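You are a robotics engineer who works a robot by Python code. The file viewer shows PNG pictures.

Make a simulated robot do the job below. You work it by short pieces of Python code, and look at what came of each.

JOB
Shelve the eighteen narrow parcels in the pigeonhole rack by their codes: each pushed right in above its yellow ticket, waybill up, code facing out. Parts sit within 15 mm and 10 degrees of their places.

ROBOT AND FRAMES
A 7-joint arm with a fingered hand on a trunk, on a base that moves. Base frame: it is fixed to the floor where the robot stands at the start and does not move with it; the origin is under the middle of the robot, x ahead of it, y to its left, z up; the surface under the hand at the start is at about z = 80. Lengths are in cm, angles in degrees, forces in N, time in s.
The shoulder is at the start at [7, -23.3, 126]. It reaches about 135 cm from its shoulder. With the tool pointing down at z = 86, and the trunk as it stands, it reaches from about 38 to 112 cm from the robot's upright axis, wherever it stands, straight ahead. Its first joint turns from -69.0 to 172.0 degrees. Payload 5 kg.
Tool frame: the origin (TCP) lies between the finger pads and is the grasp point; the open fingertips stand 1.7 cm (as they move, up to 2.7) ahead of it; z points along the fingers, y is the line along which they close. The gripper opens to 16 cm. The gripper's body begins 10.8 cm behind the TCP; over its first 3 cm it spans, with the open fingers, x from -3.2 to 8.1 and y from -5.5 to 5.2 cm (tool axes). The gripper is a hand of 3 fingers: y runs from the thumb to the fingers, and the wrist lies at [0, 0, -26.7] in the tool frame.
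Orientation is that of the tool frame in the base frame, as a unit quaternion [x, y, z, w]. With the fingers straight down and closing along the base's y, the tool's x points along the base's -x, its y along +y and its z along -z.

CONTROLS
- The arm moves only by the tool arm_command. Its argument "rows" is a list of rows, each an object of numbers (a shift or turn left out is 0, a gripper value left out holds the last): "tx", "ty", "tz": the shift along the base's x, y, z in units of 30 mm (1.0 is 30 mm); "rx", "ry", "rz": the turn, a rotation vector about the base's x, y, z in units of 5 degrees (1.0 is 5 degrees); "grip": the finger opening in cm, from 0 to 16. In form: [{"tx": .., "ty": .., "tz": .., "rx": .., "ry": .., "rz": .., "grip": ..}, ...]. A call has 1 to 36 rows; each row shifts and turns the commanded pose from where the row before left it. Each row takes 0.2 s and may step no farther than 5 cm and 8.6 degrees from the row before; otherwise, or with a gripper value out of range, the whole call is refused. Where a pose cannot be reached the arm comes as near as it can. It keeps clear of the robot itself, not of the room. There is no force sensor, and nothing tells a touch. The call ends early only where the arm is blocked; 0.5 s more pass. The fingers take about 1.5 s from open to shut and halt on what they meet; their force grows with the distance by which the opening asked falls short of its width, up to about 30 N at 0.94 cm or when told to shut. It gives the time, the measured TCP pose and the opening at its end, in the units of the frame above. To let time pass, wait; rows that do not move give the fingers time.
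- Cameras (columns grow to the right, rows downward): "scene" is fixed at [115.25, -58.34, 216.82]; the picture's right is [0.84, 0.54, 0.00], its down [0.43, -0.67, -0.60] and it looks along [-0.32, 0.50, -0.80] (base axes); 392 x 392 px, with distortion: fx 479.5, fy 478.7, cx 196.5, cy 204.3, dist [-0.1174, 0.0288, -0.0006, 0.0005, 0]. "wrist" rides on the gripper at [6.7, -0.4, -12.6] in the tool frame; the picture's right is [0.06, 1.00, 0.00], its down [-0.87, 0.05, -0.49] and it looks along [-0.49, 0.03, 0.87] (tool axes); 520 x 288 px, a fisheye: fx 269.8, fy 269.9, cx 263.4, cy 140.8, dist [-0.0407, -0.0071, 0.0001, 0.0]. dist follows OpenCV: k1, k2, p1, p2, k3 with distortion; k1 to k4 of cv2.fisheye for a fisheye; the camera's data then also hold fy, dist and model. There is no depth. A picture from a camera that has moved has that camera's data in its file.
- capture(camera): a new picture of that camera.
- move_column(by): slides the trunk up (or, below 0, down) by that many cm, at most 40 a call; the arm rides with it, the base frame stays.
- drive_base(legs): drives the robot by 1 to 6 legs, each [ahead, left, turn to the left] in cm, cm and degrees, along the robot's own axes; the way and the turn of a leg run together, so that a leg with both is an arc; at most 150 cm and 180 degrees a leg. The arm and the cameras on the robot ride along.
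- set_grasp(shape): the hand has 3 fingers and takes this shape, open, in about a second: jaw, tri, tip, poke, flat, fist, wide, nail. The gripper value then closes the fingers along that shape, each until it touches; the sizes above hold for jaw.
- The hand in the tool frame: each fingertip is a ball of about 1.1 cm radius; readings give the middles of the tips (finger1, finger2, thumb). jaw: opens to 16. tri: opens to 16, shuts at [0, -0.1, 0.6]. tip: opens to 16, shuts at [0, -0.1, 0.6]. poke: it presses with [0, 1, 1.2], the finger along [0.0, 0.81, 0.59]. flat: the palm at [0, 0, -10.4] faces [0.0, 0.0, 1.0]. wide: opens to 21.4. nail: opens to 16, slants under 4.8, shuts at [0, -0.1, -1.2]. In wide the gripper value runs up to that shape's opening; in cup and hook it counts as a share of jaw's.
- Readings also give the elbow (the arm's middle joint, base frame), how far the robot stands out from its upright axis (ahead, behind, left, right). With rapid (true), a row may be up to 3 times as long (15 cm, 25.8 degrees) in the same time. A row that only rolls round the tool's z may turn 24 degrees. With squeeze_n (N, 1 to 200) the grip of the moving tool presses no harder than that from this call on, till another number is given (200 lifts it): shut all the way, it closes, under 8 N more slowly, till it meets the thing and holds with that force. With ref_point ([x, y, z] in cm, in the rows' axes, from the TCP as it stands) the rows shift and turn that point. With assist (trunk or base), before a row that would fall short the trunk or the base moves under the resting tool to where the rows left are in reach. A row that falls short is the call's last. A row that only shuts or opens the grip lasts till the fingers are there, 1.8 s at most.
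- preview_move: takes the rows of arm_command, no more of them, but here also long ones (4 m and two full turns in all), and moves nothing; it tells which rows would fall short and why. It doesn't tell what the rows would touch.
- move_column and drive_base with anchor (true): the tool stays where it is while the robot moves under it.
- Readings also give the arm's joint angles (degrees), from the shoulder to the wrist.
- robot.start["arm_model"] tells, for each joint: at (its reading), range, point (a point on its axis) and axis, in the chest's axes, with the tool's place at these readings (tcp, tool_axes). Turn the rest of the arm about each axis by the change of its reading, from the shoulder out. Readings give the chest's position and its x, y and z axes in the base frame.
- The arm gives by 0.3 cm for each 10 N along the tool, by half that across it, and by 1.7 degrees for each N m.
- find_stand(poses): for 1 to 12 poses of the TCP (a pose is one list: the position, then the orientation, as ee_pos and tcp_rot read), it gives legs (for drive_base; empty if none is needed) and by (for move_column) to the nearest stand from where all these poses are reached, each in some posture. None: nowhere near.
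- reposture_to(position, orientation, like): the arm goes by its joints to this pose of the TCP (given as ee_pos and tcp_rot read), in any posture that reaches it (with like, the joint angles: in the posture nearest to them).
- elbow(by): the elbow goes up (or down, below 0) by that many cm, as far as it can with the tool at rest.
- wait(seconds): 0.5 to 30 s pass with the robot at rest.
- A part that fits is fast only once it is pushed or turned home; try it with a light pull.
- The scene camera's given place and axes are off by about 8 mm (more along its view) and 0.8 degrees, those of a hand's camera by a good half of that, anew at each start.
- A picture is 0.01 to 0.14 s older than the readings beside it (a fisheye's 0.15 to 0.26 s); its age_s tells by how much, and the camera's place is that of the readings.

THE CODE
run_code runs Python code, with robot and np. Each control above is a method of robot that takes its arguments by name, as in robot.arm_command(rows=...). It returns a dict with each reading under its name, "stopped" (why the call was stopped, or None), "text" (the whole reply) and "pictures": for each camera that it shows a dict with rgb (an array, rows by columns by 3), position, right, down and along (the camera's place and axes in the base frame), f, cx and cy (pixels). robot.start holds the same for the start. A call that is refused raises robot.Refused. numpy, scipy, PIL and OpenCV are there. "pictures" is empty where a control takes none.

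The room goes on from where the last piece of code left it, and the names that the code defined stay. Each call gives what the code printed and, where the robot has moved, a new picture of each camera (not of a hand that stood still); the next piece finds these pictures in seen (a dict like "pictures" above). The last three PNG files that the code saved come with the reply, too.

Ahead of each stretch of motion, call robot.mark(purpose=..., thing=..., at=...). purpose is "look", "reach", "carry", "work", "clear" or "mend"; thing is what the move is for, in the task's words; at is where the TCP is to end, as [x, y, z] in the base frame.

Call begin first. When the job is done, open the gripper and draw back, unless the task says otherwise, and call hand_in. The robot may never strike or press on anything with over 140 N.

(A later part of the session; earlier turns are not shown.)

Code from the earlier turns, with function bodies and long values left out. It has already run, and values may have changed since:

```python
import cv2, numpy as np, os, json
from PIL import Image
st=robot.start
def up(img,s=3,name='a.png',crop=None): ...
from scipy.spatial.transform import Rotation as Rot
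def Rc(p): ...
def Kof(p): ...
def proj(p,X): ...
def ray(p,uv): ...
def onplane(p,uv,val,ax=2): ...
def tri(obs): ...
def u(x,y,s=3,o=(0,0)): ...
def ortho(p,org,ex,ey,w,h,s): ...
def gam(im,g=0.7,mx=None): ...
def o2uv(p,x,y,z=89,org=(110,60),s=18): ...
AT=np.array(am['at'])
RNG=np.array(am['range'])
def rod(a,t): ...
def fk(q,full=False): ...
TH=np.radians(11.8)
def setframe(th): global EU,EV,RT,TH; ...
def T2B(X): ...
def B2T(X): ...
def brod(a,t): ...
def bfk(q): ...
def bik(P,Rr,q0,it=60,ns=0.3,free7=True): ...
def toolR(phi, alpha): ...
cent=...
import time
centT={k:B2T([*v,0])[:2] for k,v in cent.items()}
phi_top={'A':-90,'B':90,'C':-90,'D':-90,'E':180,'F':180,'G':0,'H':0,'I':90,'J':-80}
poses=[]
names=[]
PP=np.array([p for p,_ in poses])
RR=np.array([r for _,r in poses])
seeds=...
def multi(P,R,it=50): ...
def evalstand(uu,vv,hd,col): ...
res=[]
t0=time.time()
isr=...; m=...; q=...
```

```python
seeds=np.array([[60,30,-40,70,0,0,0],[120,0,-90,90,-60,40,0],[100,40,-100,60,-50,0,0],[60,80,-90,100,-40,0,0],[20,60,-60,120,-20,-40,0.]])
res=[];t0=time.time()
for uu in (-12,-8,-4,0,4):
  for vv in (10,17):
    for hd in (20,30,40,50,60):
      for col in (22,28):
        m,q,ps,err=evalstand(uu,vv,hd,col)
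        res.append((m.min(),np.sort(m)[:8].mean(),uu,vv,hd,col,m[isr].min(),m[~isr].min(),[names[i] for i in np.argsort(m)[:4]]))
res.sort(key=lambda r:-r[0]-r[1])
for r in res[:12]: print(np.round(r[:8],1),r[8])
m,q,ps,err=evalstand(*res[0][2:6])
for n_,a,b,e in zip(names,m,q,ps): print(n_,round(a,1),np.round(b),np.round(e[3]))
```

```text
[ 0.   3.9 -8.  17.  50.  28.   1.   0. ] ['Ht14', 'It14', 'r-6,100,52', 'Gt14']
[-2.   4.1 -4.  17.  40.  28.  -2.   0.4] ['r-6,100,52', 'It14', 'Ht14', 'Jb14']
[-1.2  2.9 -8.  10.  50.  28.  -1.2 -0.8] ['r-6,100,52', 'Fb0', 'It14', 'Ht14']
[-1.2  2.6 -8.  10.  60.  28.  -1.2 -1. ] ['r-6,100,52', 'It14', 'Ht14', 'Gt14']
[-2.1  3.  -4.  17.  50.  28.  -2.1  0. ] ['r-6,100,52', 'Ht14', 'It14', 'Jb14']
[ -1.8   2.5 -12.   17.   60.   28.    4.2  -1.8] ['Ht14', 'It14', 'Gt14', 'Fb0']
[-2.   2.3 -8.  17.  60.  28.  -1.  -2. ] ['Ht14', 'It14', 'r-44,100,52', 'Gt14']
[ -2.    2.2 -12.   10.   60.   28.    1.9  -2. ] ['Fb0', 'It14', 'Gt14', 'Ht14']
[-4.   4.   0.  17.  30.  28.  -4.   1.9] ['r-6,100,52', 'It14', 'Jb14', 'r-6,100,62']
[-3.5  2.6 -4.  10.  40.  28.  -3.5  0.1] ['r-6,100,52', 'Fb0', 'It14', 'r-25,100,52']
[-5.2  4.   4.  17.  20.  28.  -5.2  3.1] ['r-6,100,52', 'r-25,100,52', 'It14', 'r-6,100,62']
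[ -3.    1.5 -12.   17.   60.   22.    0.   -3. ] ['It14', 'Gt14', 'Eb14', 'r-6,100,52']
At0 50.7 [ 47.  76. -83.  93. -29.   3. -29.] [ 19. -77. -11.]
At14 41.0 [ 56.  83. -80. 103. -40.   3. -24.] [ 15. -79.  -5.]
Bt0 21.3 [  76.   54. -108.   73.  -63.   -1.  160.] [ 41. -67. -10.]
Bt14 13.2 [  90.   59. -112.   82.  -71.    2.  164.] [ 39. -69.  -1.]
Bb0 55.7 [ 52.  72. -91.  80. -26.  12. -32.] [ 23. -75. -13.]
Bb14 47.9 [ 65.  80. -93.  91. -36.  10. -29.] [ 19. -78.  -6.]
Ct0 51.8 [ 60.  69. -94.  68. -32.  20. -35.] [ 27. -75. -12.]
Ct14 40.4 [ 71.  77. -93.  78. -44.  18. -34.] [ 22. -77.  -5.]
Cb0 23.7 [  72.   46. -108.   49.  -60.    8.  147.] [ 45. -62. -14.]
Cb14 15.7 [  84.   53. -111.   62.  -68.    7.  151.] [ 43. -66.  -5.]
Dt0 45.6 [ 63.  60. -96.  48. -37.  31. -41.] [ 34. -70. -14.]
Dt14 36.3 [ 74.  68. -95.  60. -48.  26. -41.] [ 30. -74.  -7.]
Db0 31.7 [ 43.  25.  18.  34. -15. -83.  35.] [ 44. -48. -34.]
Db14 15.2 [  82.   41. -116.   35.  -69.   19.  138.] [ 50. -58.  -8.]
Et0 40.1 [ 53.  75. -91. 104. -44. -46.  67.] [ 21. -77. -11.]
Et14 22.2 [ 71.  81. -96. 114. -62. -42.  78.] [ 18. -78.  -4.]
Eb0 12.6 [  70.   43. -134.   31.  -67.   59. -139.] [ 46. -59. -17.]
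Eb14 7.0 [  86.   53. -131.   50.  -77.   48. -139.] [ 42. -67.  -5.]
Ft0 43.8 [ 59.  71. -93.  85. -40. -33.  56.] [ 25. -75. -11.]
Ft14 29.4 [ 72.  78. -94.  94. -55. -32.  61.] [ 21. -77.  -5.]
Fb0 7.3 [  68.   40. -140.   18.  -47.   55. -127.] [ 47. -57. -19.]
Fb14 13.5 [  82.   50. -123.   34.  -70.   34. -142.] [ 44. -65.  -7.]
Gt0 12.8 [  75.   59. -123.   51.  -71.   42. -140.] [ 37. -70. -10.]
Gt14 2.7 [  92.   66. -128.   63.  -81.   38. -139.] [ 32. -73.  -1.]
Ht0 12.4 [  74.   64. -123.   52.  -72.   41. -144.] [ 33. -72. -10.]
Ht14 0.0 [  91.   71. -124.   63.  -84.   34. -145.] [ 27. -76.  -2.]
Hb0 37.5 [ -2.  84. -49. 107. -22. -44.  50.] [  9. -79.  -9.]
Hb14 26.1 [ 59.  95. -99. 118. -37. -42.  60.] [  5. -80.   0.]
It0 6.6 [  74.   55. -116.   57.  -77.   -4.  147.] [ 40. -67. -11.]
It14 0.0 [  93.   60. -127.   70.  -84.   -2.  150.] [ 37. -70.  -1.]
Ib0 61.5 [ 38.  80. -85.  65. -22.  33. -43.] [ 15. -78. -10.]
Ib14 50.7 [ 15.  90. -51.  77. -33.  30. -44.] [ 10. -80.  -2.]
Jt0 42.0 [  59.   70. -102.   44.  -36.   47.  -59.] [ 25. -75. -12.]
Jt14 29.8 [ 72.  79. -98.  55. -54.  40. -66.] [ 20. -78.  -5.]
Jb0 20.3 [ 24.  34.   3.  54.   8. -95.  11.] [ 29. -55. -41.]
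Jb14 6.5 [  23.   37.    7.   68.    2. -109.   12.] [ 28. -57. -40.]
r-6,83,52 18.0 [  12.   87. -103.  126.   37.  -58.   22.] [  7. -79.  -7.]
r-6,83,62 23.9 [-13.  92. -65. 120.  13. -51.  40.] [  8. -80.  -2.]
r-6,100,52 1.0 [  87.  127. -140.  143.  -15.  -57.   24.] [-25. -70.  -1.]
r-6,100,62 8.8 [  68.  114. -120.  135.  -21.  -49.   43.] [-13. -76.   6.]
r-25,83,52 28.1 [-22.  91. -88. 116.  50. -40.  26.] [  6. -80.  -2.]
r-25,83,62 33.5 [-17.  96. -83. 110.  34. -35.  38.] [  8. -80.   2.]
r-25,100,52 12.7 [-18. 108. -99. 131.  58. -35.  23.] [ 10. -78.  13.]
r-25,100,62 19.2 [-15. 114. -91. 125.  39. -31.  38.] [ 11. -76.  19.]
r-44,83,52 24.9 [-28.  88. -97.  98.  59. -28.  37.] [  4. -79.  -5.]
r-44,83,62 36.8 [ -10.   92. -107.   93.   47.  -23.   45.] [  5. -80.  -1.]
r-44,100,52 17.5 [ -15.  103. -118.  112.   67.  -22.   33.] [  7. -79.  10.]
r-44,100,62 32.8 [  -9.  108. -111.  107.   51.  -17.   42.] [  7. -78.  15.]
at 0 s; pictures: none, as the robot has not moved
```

```python
d=T2B([-7.5,16,0])[:2];th=np.radians(60)
V=np.array([[np.sin(th),-(1-np.cos(th))],[1-np.cos(th),np.sin(th)]])/th
leg=np.linalg.solve(V,d);print(d,leg)
q=AT[None].copy();R0=Rot.from_quat(st['tcp_rot']).as_matrix();P0=np.array(st['ee_pos'])
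ok=True
for s in np.linspace(0,2,11):
    col=28*min(s,1);f=max(s-1,0);t=th*f+1e-9
    dd=np.array([[np.sin(t),-(1-np.cos(t))],[1-np.cos(t),np.sin(t)]])/th@leg
    Rz=rod([0,0,1],t);q,err,ps=bik(((P0-[*dd,126+col])@Rz)[None],(Rz.T@R0)[None],q,30,0.1)
    print(round(s,1),np.round(q[0]),err.round(2)); ok&=err[0]<.5
def brief(r):
    print({k:r.get(k) for k in ('stopped','t','ee_pos','tcp_rot','opening','joint angles','elbow','robot x, y, heading','trunk travel left (down, up)')})
if ok:
    robot.mark(purpose='reach',thing='stand in reach of parcels and pigeonhole rack',at=list(P0))
    r=robot.move_column(by=28,anchor=True);brief(r)
    r=robot.drive_base(legs=[[float(leg[0]),float(leg[1]),60]],anchor=True);print(r['text'])
```

```text
[-10.61  14.13] [-2.23 18.37]
0.0 [139. -14. -96.  95. -63.  45. 118.] [0.]
0.2 [135. -15. -98.  98. -61.  40. 120.] [0.]
0.4 [131. -16. -99. 100. -60.  35. 122.] [0.]
0.6 [ 126.  -18. -101.  101.  -61.   29.  123.] [0.]
0.8 [ 120.  -19. -103.  101.  -62.   24.  122.] [0.]
1.0 [ 114.  -20. -105.  100.  -63.   19.  122.] [0.]
1.2 [ 113.   -5. -108.  111.  -63.   15.  128.] [0.]
1.4 [ 113.   10. -111.  120.  -64.   12.  132.] [0.]
1.6 [ 114.   27. -114.  128.  -67.    9.  134.] [0.]
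1.8 [ 115.   46. -117.  135.  -72.    7.  134.] [0.]
2.0 [ 118.   67. -118.  140.  -81.    6.  131.] [0.]
{'stopped': None, 't': 4.8, 'ee_pos': [44.71, 38.05, 121.95], 'tcp_rot': [0.0, 1.0, 0.0, -0.001], 'opening': 15.97, 'joint angles': [115.2, -20.1, -104.0, 101.3, -62.9, 18.7, 122.9], 'elbow': [54.09, -0.79, 174.81], 'robot x, y, heading': [-0.14, 0.02, -0.1], 'trunk travel left (down, up)': [-93.0, 1.0]}
t: 13.9
ee_pos: [44.47, 38.46, 121.95]
tcp_rot: [-0.007, 1.0, 0.001, 0.002]
opening: 15.98
shape: jaw
fingertips: [[1.52, 8.92, 0.61], [-1.52, 9.04, 0.62], [-0.01, -9.21, 0.48]]
joint angles: [127.3, 64.3, -128.5, 141.4, -75.7, 5.9, 132.6]
elbow: [67.17, 4.29, 168.56]
trunk travel left (down, up): [-93.0, 1.0]
robot x, y, heading: [-10.73, 13.61, 60.2]
stands out: [58.5, 28.0, 28.0, 82.3]
chest position: [-9.67, 13.77, 154.0]
chest axes: [[0.4894, 0.8721, -0.003], [-0.8721, 0.4894, 0.0054], [0.0062, 0.0, 1.0]]
at 14 s; pictures: scene, wrist
```

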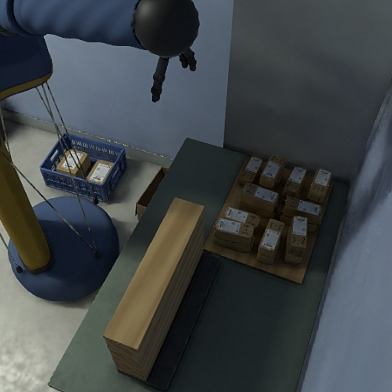

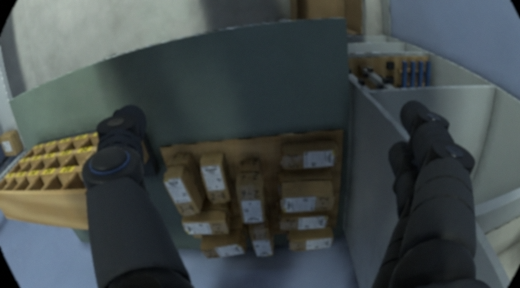

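```python
import pickle
PICS=[]
def keep(r,tag):
    for c,p in r['pictures'].items():
        p=dict(p);p['tag']=tag;p['cam']=c;p['ee']=np.array(r['ee_pos']) if 'ee_pos' in r else LAST['ee_pos'];p['q']=np.array(r['tcp_rot']) if 'tcp_rot' in r else LAST['tcp_rot']
        p['tips']=r.get('fingertips');PICS.append(p)
keep(st,'start');LAST=r
rr=dict(r);rr['pictures']=seen;keep(rr,'stand')
def meas(r=None):
    r=r or LAST
    return np.array(r['ee_pos'],float),Rot.from_quat(r['tcp_rot']).as_matrix()
CMD=list(meas())
def poseR(w): 
    R=toolR(w[3],w[4])
    if len(w)>6 and w[6]!=0:
        c=RT@np.array([np.cos(np.radians(w[3])),np.sin(np.radians(w[3])),0]);R=rod(c,np.radians(w[6]))@R
    return R
def tolist(P,R,g,phi0=180):
    Rt=RT.T@R;y=Rt[:,1]
    phi=np.degrees(np.arctan2(y[0],-y[1]));phi=(phi-phi0+180)%360-180+phi0
    c=np.array([np.cos(np.radians(phi)),np.sin(np.radians(phi)),0])
    al=np.degrees(np.arctan2(-Rt[:,2]@c,-Rt[2,2]))
    return np.array([*B2T(P),phi,al,g])
def plan(ws,rad=4.,vmax=4.2,amax=7.6,vend=1.0,v0=1.5,acc=1.3):
    # ws: waypoints [u,v,z,phi,alpha,grip]; corners rounded; returns sampled poses (one per row)
    ws=[np.array(w,float) for w in ws];sc=vmax/amax
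    def dist(a,b): return max(np.linalg.norm(b[:3]-a[:3]),sc*np.hypot(b[3]-a[3],b[4]-a[4]),1e-6)
    rads=rad if hasattr(rad,'__len__') else [rad]*len(ws)
    pts=[ws[0]]
    for i in range(1,len(ws)-1):
        a,b,c=ws[i-1],ws[i],ws[i+1];rr_=rads[i-1]
        pa=b+(a-b)*min(.5,rr_/dist(a,b));pc=b+(c-b)*min(.5,rr_/dist(b,c))
        for t in np.linspace(0,1,9): pts.append((1-t)**2*pa+2*t*(1-t)*b+t*t*pc)
    pts.append(ws[-1]);pts=np.array(pts)
    s=np.r_[0,np.cumsum([dist(a,b) for a,b in zip(pts[:-1],pts[1:])])];Ls=s[-1]
    n=1
    while True:
        k=np.arange(n);steps=np.minimum(vmax,np.minimum(v0+acc*k,vend+acc*k[::-1]))
        if steps.sum()>=Ls: break
        n+=1
    ss=np.cumsum(steps*Ls/steps.sum())
    return np.array([[np.interp(x,s,pts[:,j]) for j in range(pts.shape[1])] for x in ss])
def torows(path,cmd=None):
    P,R=cmd or CMD;rows=[]
    for w in path:
        P2=T2B(w[:3]);R2=poseR(w);d=(P2-P)/3;rv=np.degrees(Rot.from_matrix(R2@R.T).as_rotvec())/5
        rows.append(dict(tx=float(d[0]),ty=float(d[1]),tz=float(d[2]),rx=float(rv[0]),ry=float(rv[1]),rz=float(rv[2]),grip=float(np.clip(w[5],0,16))));P,R=P2,R2
    return rows,[P,R]
CUR=tolist(*CMD,16);print(CUR)
def prev(path):
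    rows,_=torows(path);out=robot.preview_move(rows=rows[:36]);print(len(rows),'rows:',out['text']);return out
def go(path,tag='',**kw):
    global CMD,CUR,LAST
    path=np.array(path)
    for i in range(0,len(path),36):
        part=path[i:i+36];rows,end=torows(part)
        r=robot.arm_command(rows=rows,**kw);LAST=r;CMD=end;CUR=part[-1].copy();keep(r,tag)
        m=tolist(*meas(r),r['opening'],CUR[3])
        print(tag,'t',r['t'],'meas',m,'err',m[:6]-CUR[:6],'q',np.round(r['joint angles']),'stopped',r['stopped'])
        if r['stopped']: print(r['text']);raise RuntimeError('stopped')
    return r
path=plan([CUR,[53,-5,106,180,25,16],[55,-27,98,180,32,16]],rad=15)
o=prev(path);print(o.keys())
```

```text
[ 51.4   28.55 121.95 169.     0.23  16.  ]
17 rows: would fall short: row 3, 4, 5, 6, 7, 8, 9, 10, 11, 12, 13, 14, 15, 16 (row 3: joint 3, 4 at its end (1 is at the shoulder); short by 4.1 cm and 3.0 degrees; another posture of the arm reaches the last pose; with assist the robot looks for a place from which the rows are in reach)
fingertips at the last pose, as now bent (base frame): [[56.4, -6.6, 96.9], [58.9, -6.1, 98.5], [61.3, -24.2, 97.8]]
dict_keys(['stopped', 'text', 'would fall short', 'fingertips at the last pose, as now bent (base frame)', 'pictures'])
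at 14 s; pictures: scene, wrist
```

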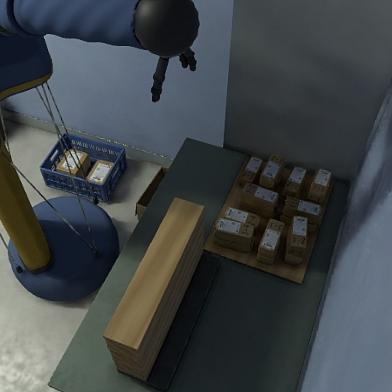

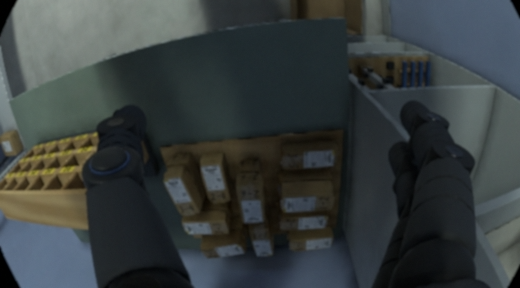

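```python
def chest(r=None):
    r=r or LAST;A=np.array(r['chest axes']).T;U,_,Vt=np.linalg.svd(A);return np.array(r['chest position']),U@Vt
def sim(path,q=None,show=True):
    c,A=chest();q=np.array(LAST['joint angles'] if q is None else q,float)[None];out=[]
    for w in path:
        q,err,ps=bik(((T2B(w[:3])-c)@A)[None],(A.T@poseR(w))[None],q,12,0.1,free7=False)
        out.append(np.r_[q[0],err])
        if show: print(np.round(w),np.round(q[0]),err.round(1))
    return np.array(out)
path=plan([CUR,[56,15,101,178,12,16],[56,-8,96,180,27,16],[56,-27,97,180,32,16]],rad=12)
sim(path);o=prev(path)
```

```text
[ 52.  28. 121. 170.   1.  16.] [ 123.   65. -125.  141.  -78.    4.  131.] [0.]
[ 52.  26. 119. 170.   2.  16.] [ 119.   67. -124.  142.  -79.   -0.  130.] [0.]
[ 53.  24. 115. 172.   4.  16.] [ 114.   70. -123.  142.  -80.   -7.  127.] [0.]
[ 54.  22. 112. 173.   6.  16.] [ 108.   72. -122.  142.  -80.  -13.  123.] [0.]
[ 54.  20. 109. 175.   8.  16.] [ 103.   75. -121.  141.  -79.  -20.  119.] [0.]
[ 55.  17. 106. 176.  10.  16.] [  96.   78. -120.  141.  -78.  -26.  115.] [0.]
[ 55.  14. 103. 177.  12.  16.] [  89.   82. -117.  141.  -76.  -33.  109.] [0.]
[ 56.  11. 101. 178.  15.  16.] [  82.   86. -115.  140.  -72.  -39.  103.] [0.]
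[ 56.   7. 100. 179.  17.  16.] [  75.   91. -112.  140.  -66.  -45.   94.] [0.]
[ 56.   3.  98. 179.  20.  16.] [  68.   96. -111.  140.  -55.  -49.   83.] [0.]
[ 56.  -1.  98. 179.  22.  16.] [  61.  101. -111.  140.  -40.  -52.   69.] [0.]
[ 56.  -4.  97. 180.  24.  16.] [  55.  106. -114.  139.  -22.  -53.   53.] [0.]
[ 56.  -8.  97. 180.  26.  16.] [  50.  108. -117.  138.   -4.  -52.   39.] [0.]
[ 56. -12.  96. 180.  28.  16.] [  44.  110. -120.  136.   10.  -48.   30.] [0.]
[ 56. -16.  96. 180.  29.  16.] [  38.  111. -121.  134.   21.  -45.   25.] [0.]
[ 56. -20.  97. 180.  30.  16.] [  32.  111. -122.  132.   29.  -41.   22.] [0.]
[ 56. -24.  97. 180.  31.  16.] [  26.  111. -121.  130.   36.  -37.   21.] [0.]
[ 56. -26.  97. 180.  32.  16.] [  20.  110. -120.  128.   40.  -35.   21.] [0.]
[ 56. -27.  97. 180.  32.  16.] [  15.  109. -118.  128.   43.  -35.   21.] [0.]
19 rows: every row is in reach
fingertips at the last pose, as now bent (base frame): [[57.4, -6.4, 95.9], [59.9, -5.9, 97.5], [62.3, -23.9, 96.8]]
at 14 s; pictures: scene, wrist
```

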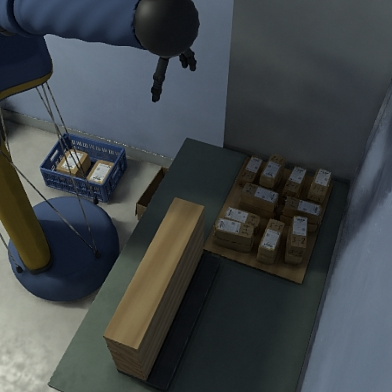

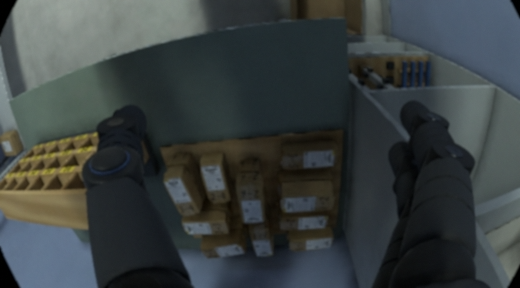

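```python
path=plan([CUR,[56,15,101,178,12,16],[56,-5,96,180,27,16],[56,-15,96.5,180,32,16]],rad=12)
robot.mark(purpose='look',thing='yellow tickets of the pigeonhole rack',at=list(T2B(path[-1][:3])))
r=go(path,'rackL')
def wpic(): return [p for p in PICS if p['cam']=='wrist'][-1]
def spic(): return [p for p in PICS if p['cam']=='scene'][-1]
p=wpic();print(p['age_s'])
up(gam(p['rgb'][::-1,::-1]),3,'w.png')
Image.fromarray(gam(ortho(p,T2B([64,3,110]),-EV,[0,0,-1],56,34,25))).save('o1.png')
```

```text
rackL t 18.4 meas [ 55.82 -14.96  96.73 180.08  31.89  15.98] err [-0.18  0.04  0.23  0.08 -0.11 -0.02] q [  83.  129. -142.  136.   -2.  -47.   12.] stopped None
0.196
at 18 s; pictures: scene, wrist, w.png, o1.png
```

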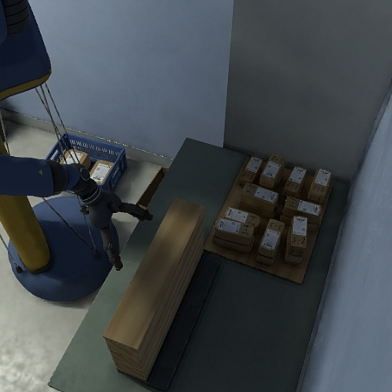

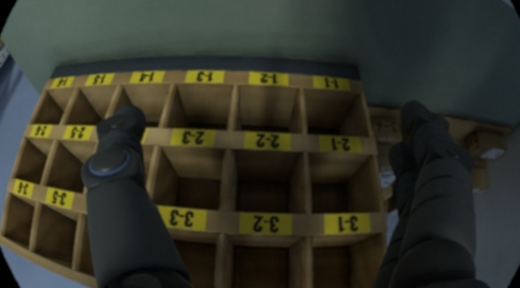

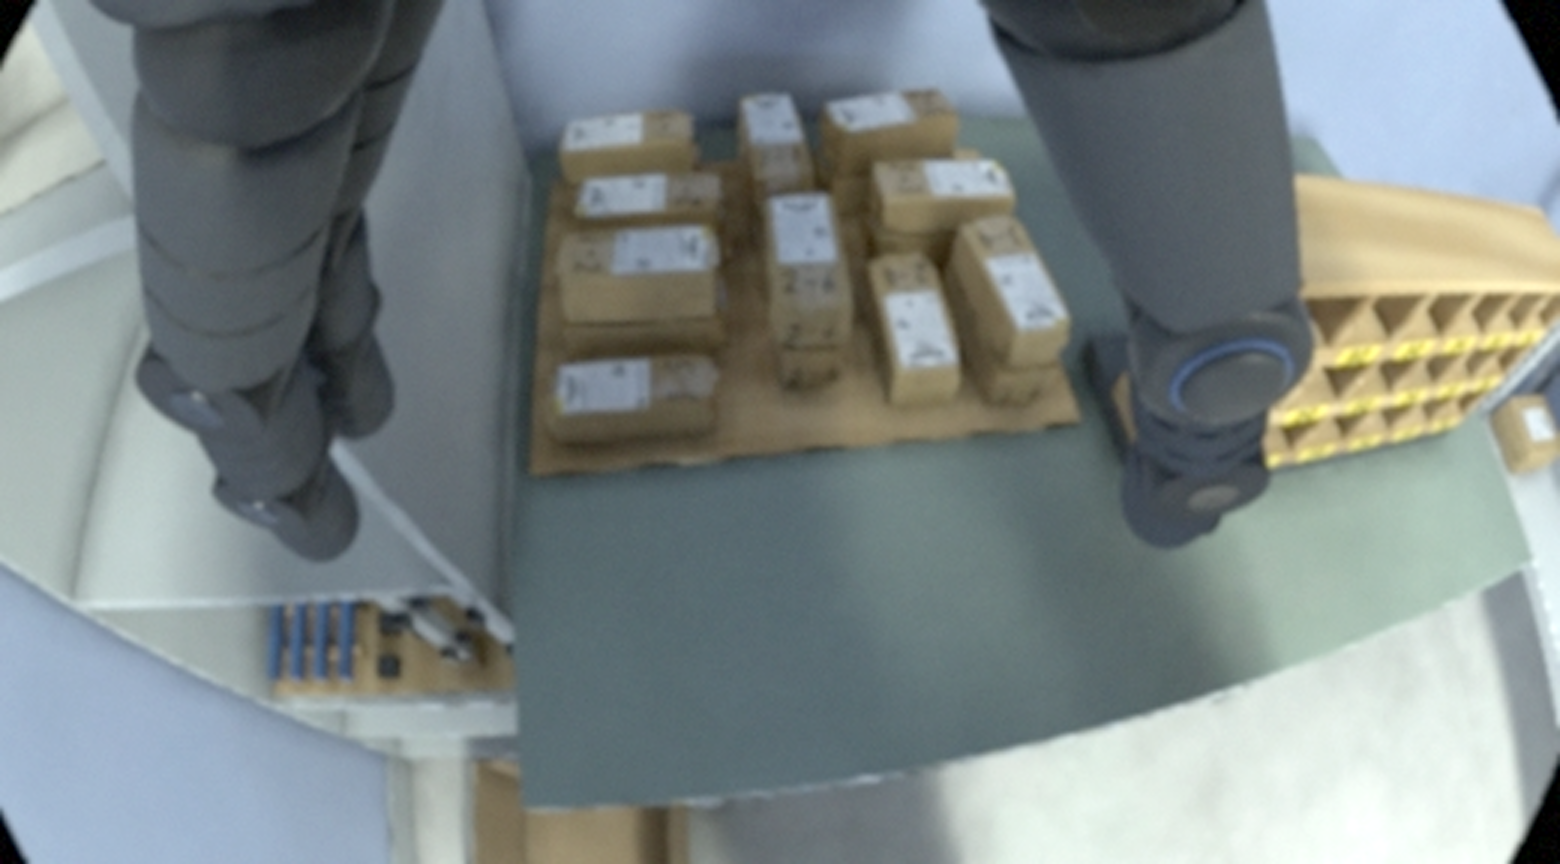

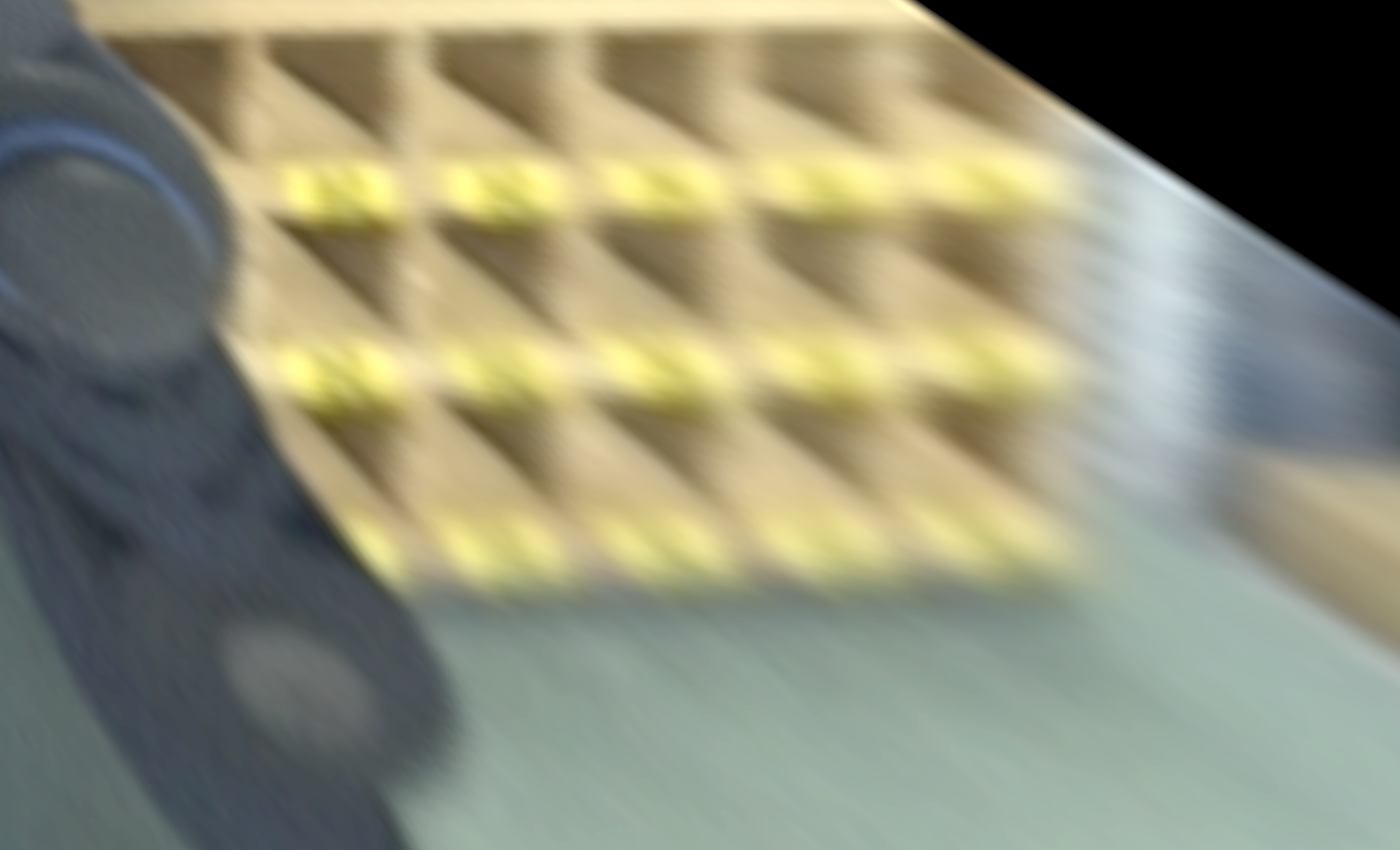

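```python
def snap(tag,cams=('wrist',),n=1):
    for c in cams:
        acc=None
        for i in range(n):
            r=robot.capture(camera=c);p=dict(r['pictures'][c]);acc=p['rgb'].astype(np.float32) if acc is None else acc+p['rgb']
        p['rgb']=np.clip(acc/n+.5,0,255).astype(np.uint8);p['tag']=tag;p['cam']=c
        src=r if 'ee_pos' in r else LAST
        p['ee']=np.array(src['ee_pos']);p['q']=np.array(src['tcp_rot']);p['tips']=src.get('fingertips');p['open']=src.get('opening');PICS.append(p)
    return r
r=snap('rackL',('scene','wrist'));print(r['text']);print(r.keys())
p=wpic();print({k:v for k,v in p.items() if k!='rgb'})
up(gam(p['rgb'][::-1,::-1]),3,'w.png')
Image.fromarray(gam(ortho(p,T2B([64,3,110]),-EV,[0,0,-1],56,34,25))).save('o1.png')
up(gam(spic()['rgb']),7,'s2.png',(60,150,230,330))
```

```text
taken
dict_keys(['stopped', 'text', 'taken', 'pictures'])
{'position': array([ 45.55,  -6.32, 103.88]), 'right': array([-0.26,  0.97, -0.03]), 'down': array([0.46, 0.15, 0.88]), 'along': array([ 0.85,  0.21, -0.48]), 'f': 269.8, 'cx': 263.4, 'cy': 140.8, 'fy': 269.9, 'dist': array([-0.04, -0.01,  0.  ,  0.  ]), 'model': 'fisheye', 'age_s': 0.172, 'tag': 'rackL', 'cam': 'wrist', 'ee': array([57.7 , -3.23, 96.73]), 'q': array([-0.1 ,  0.96,  0.03,  0.27]), 'tips': [[1.52, 8.92, 0.61], [-1.52, 9.04, 0.62], [-0.01, -9.21, 0.48]], 'open': 15.98}
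at 18 s; pictures: w.png, o1.png, s2.png
```

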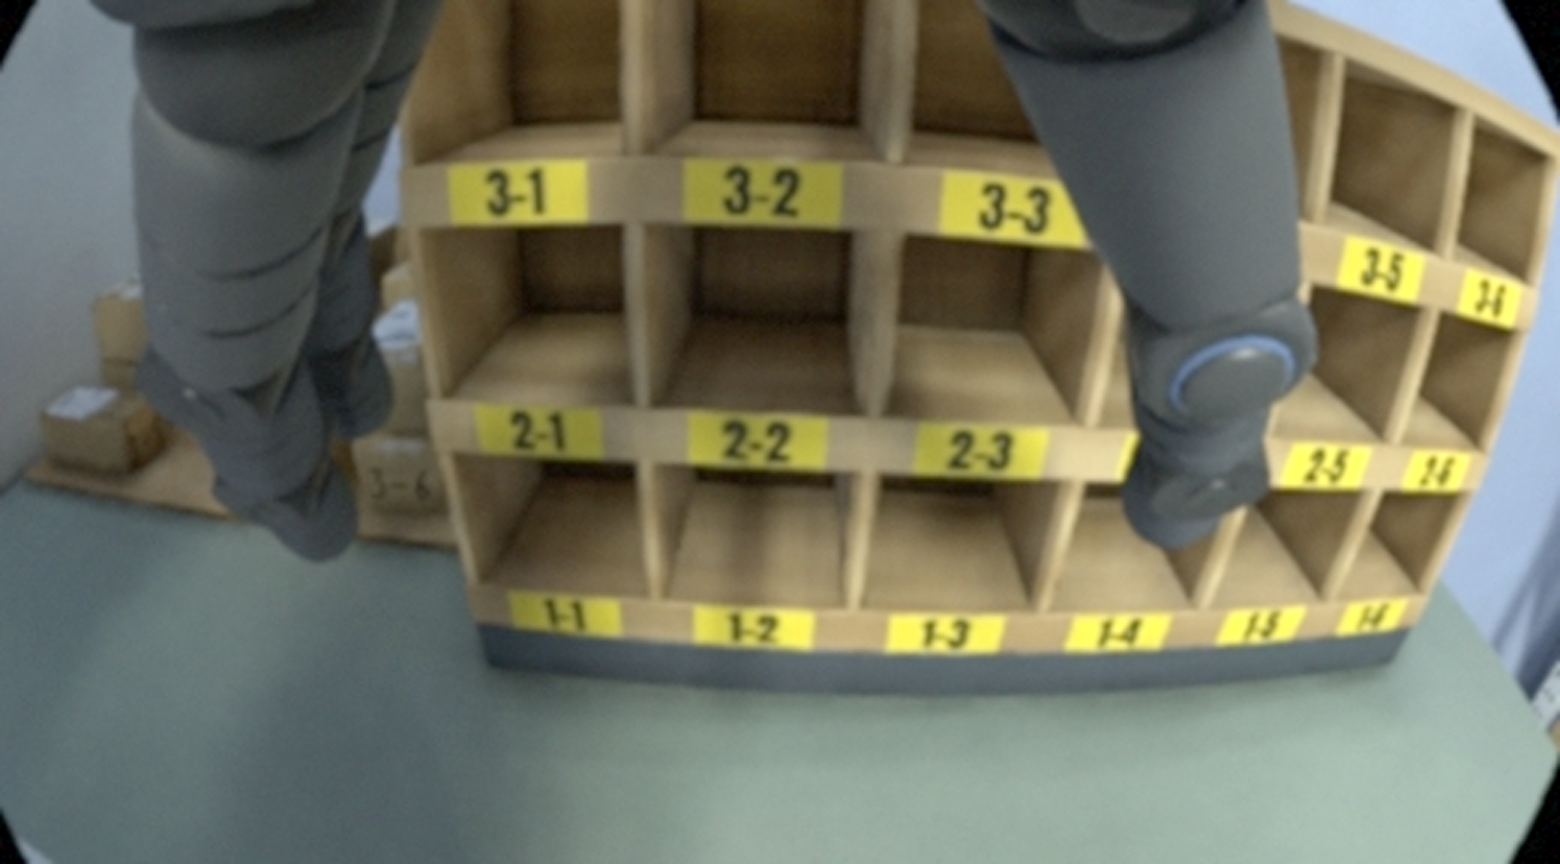

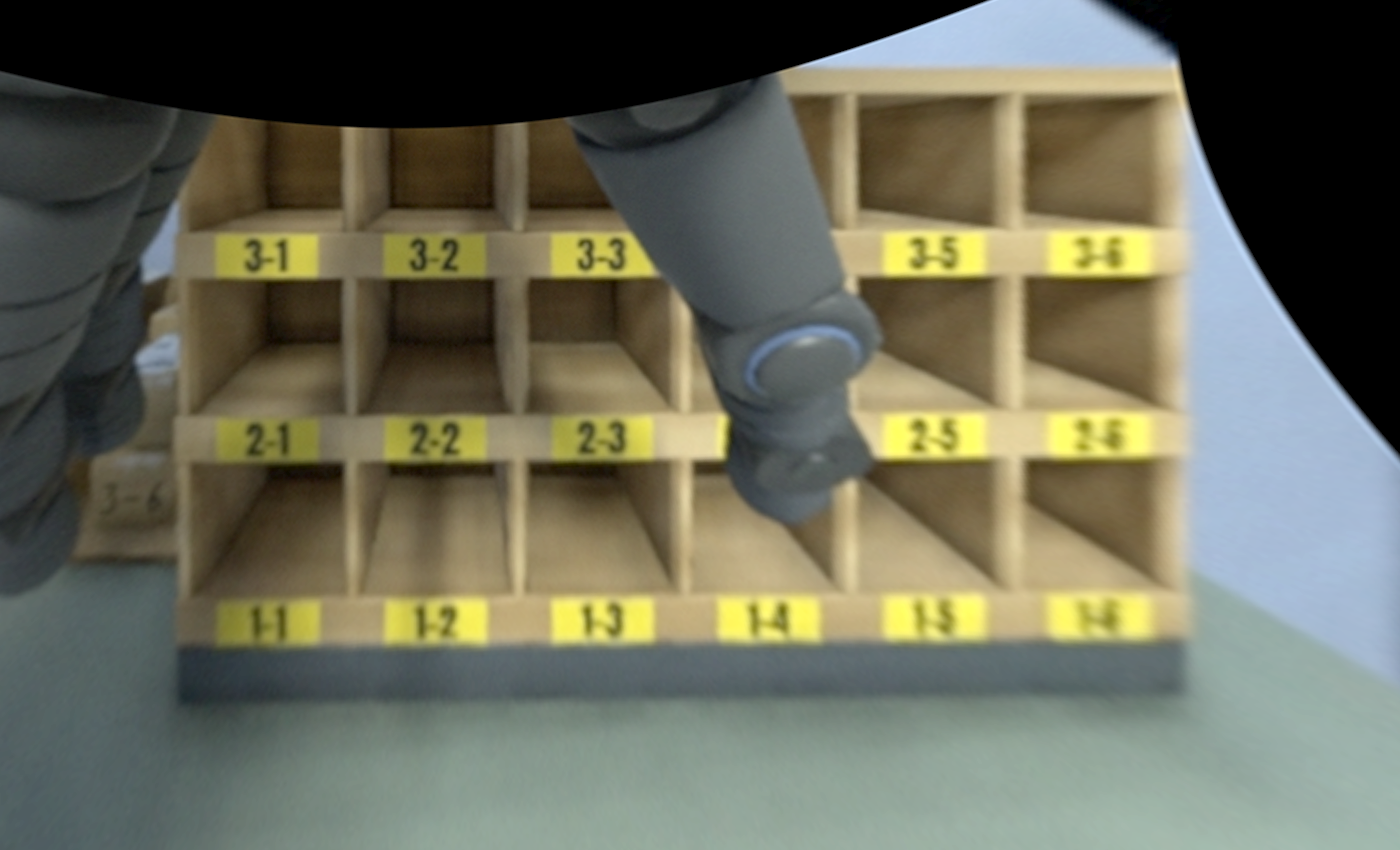

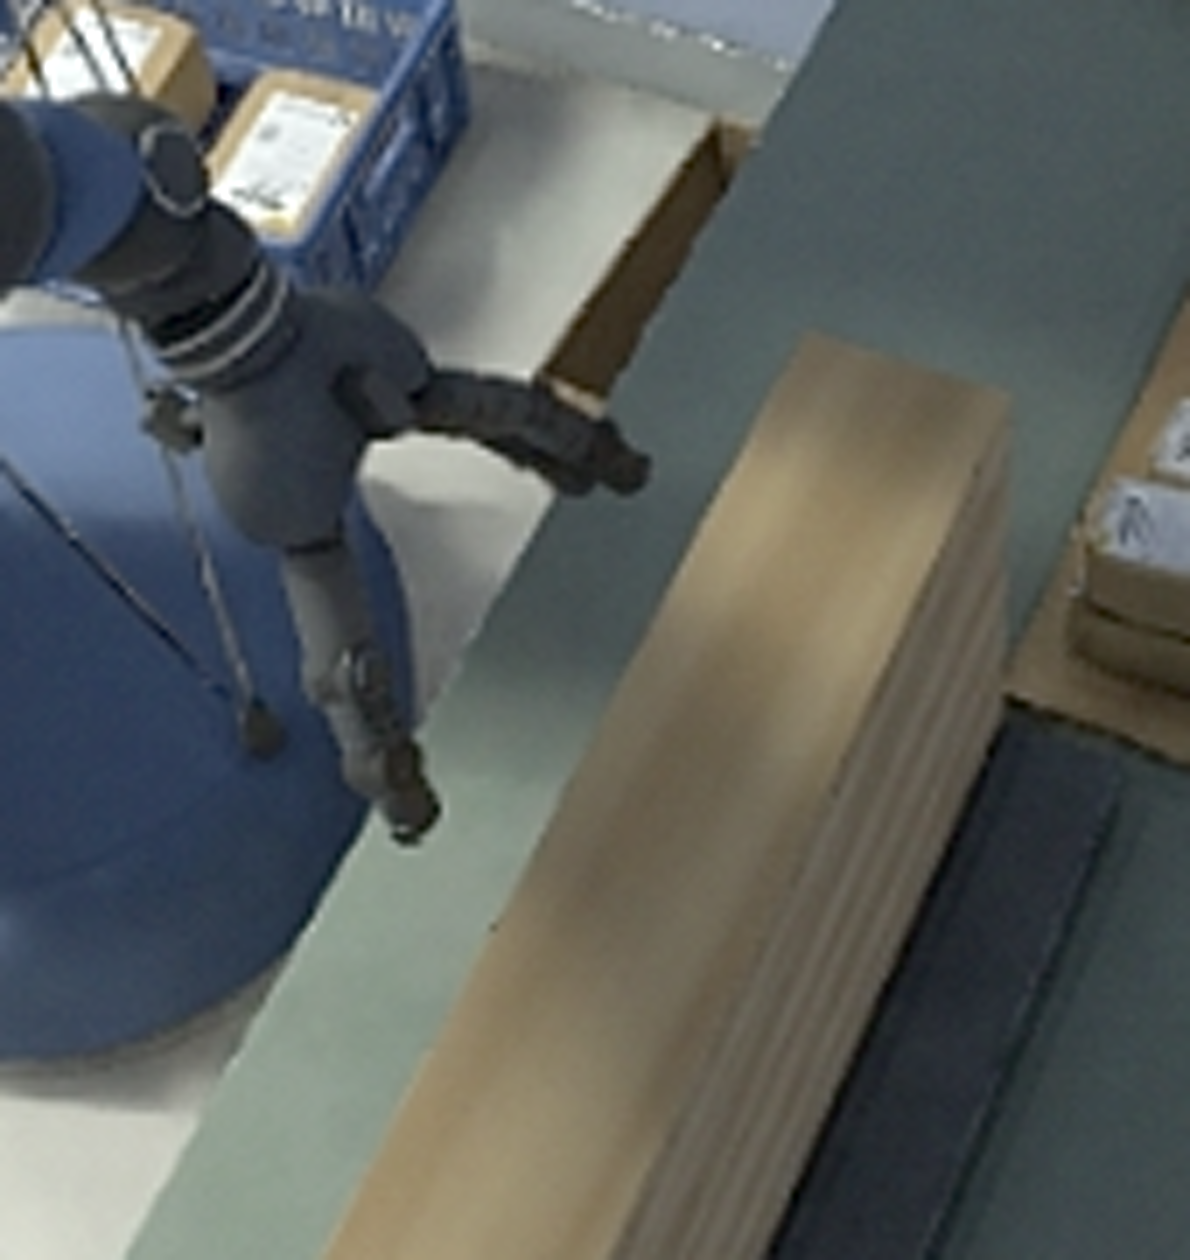

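```python
p1=plan([CUR,[56,-3,96.5,180,26,16],[58,8,98,180,20,16]],rad=8)
p2=plan([p1[-1],[64,16,101,180,14,16],[79,21,103,180,8,16]],rad=8)
o=prev(np.r_[p1,p2])
if 'every row' in o['text']:
    robot.mark(purpose='reach',thing='parcel 2-6',at=list(T2B([82,21,88])))
    go(p1,'way1');snap('way1',('scene','wrist'));up(gam(wpic()['rgb'][::-1,::-1]),3,'w1.png')
    go(p2,'way2');snap('way2',('scene','wrist'));up(gam(wpic()['rgb'][::-1,::-1]),3,'w2.png')
    Image.fromarray(gam(ortho(wpic(),T2B([112,46,89.5]),-EV,-EU,50,42,28))).save('o1.png')
```

```text
17 rows: every row is in reach
fingertips at the last pose, as now bent (base frame): [[69.6, 45.2, 102.4], [72.6, 45.8, 102.9], [74.8, 27.7, 102.7]]
way1 t 21.3 meas [ 57.78   7.91  98.2  179.86  19.8   15.98] err [-0.22 -0.09  0.2  -0.14 -0.2  -0.02] q [  80.   90. -119.  138.  -62.  -48.   91.] stopped None
way2 t 23.5 meas [ 78.79  20.99 103.1  180.18   7.98  15.98] err [-0.21 -0.01  0.1   0.18 -0.02 -0.02] q [  91.   78. -110.  110.  -70.  -14.   79.] stopped None
at 24 s; pictures: scene, wrist, w1.png, w2.png, o1.png
```

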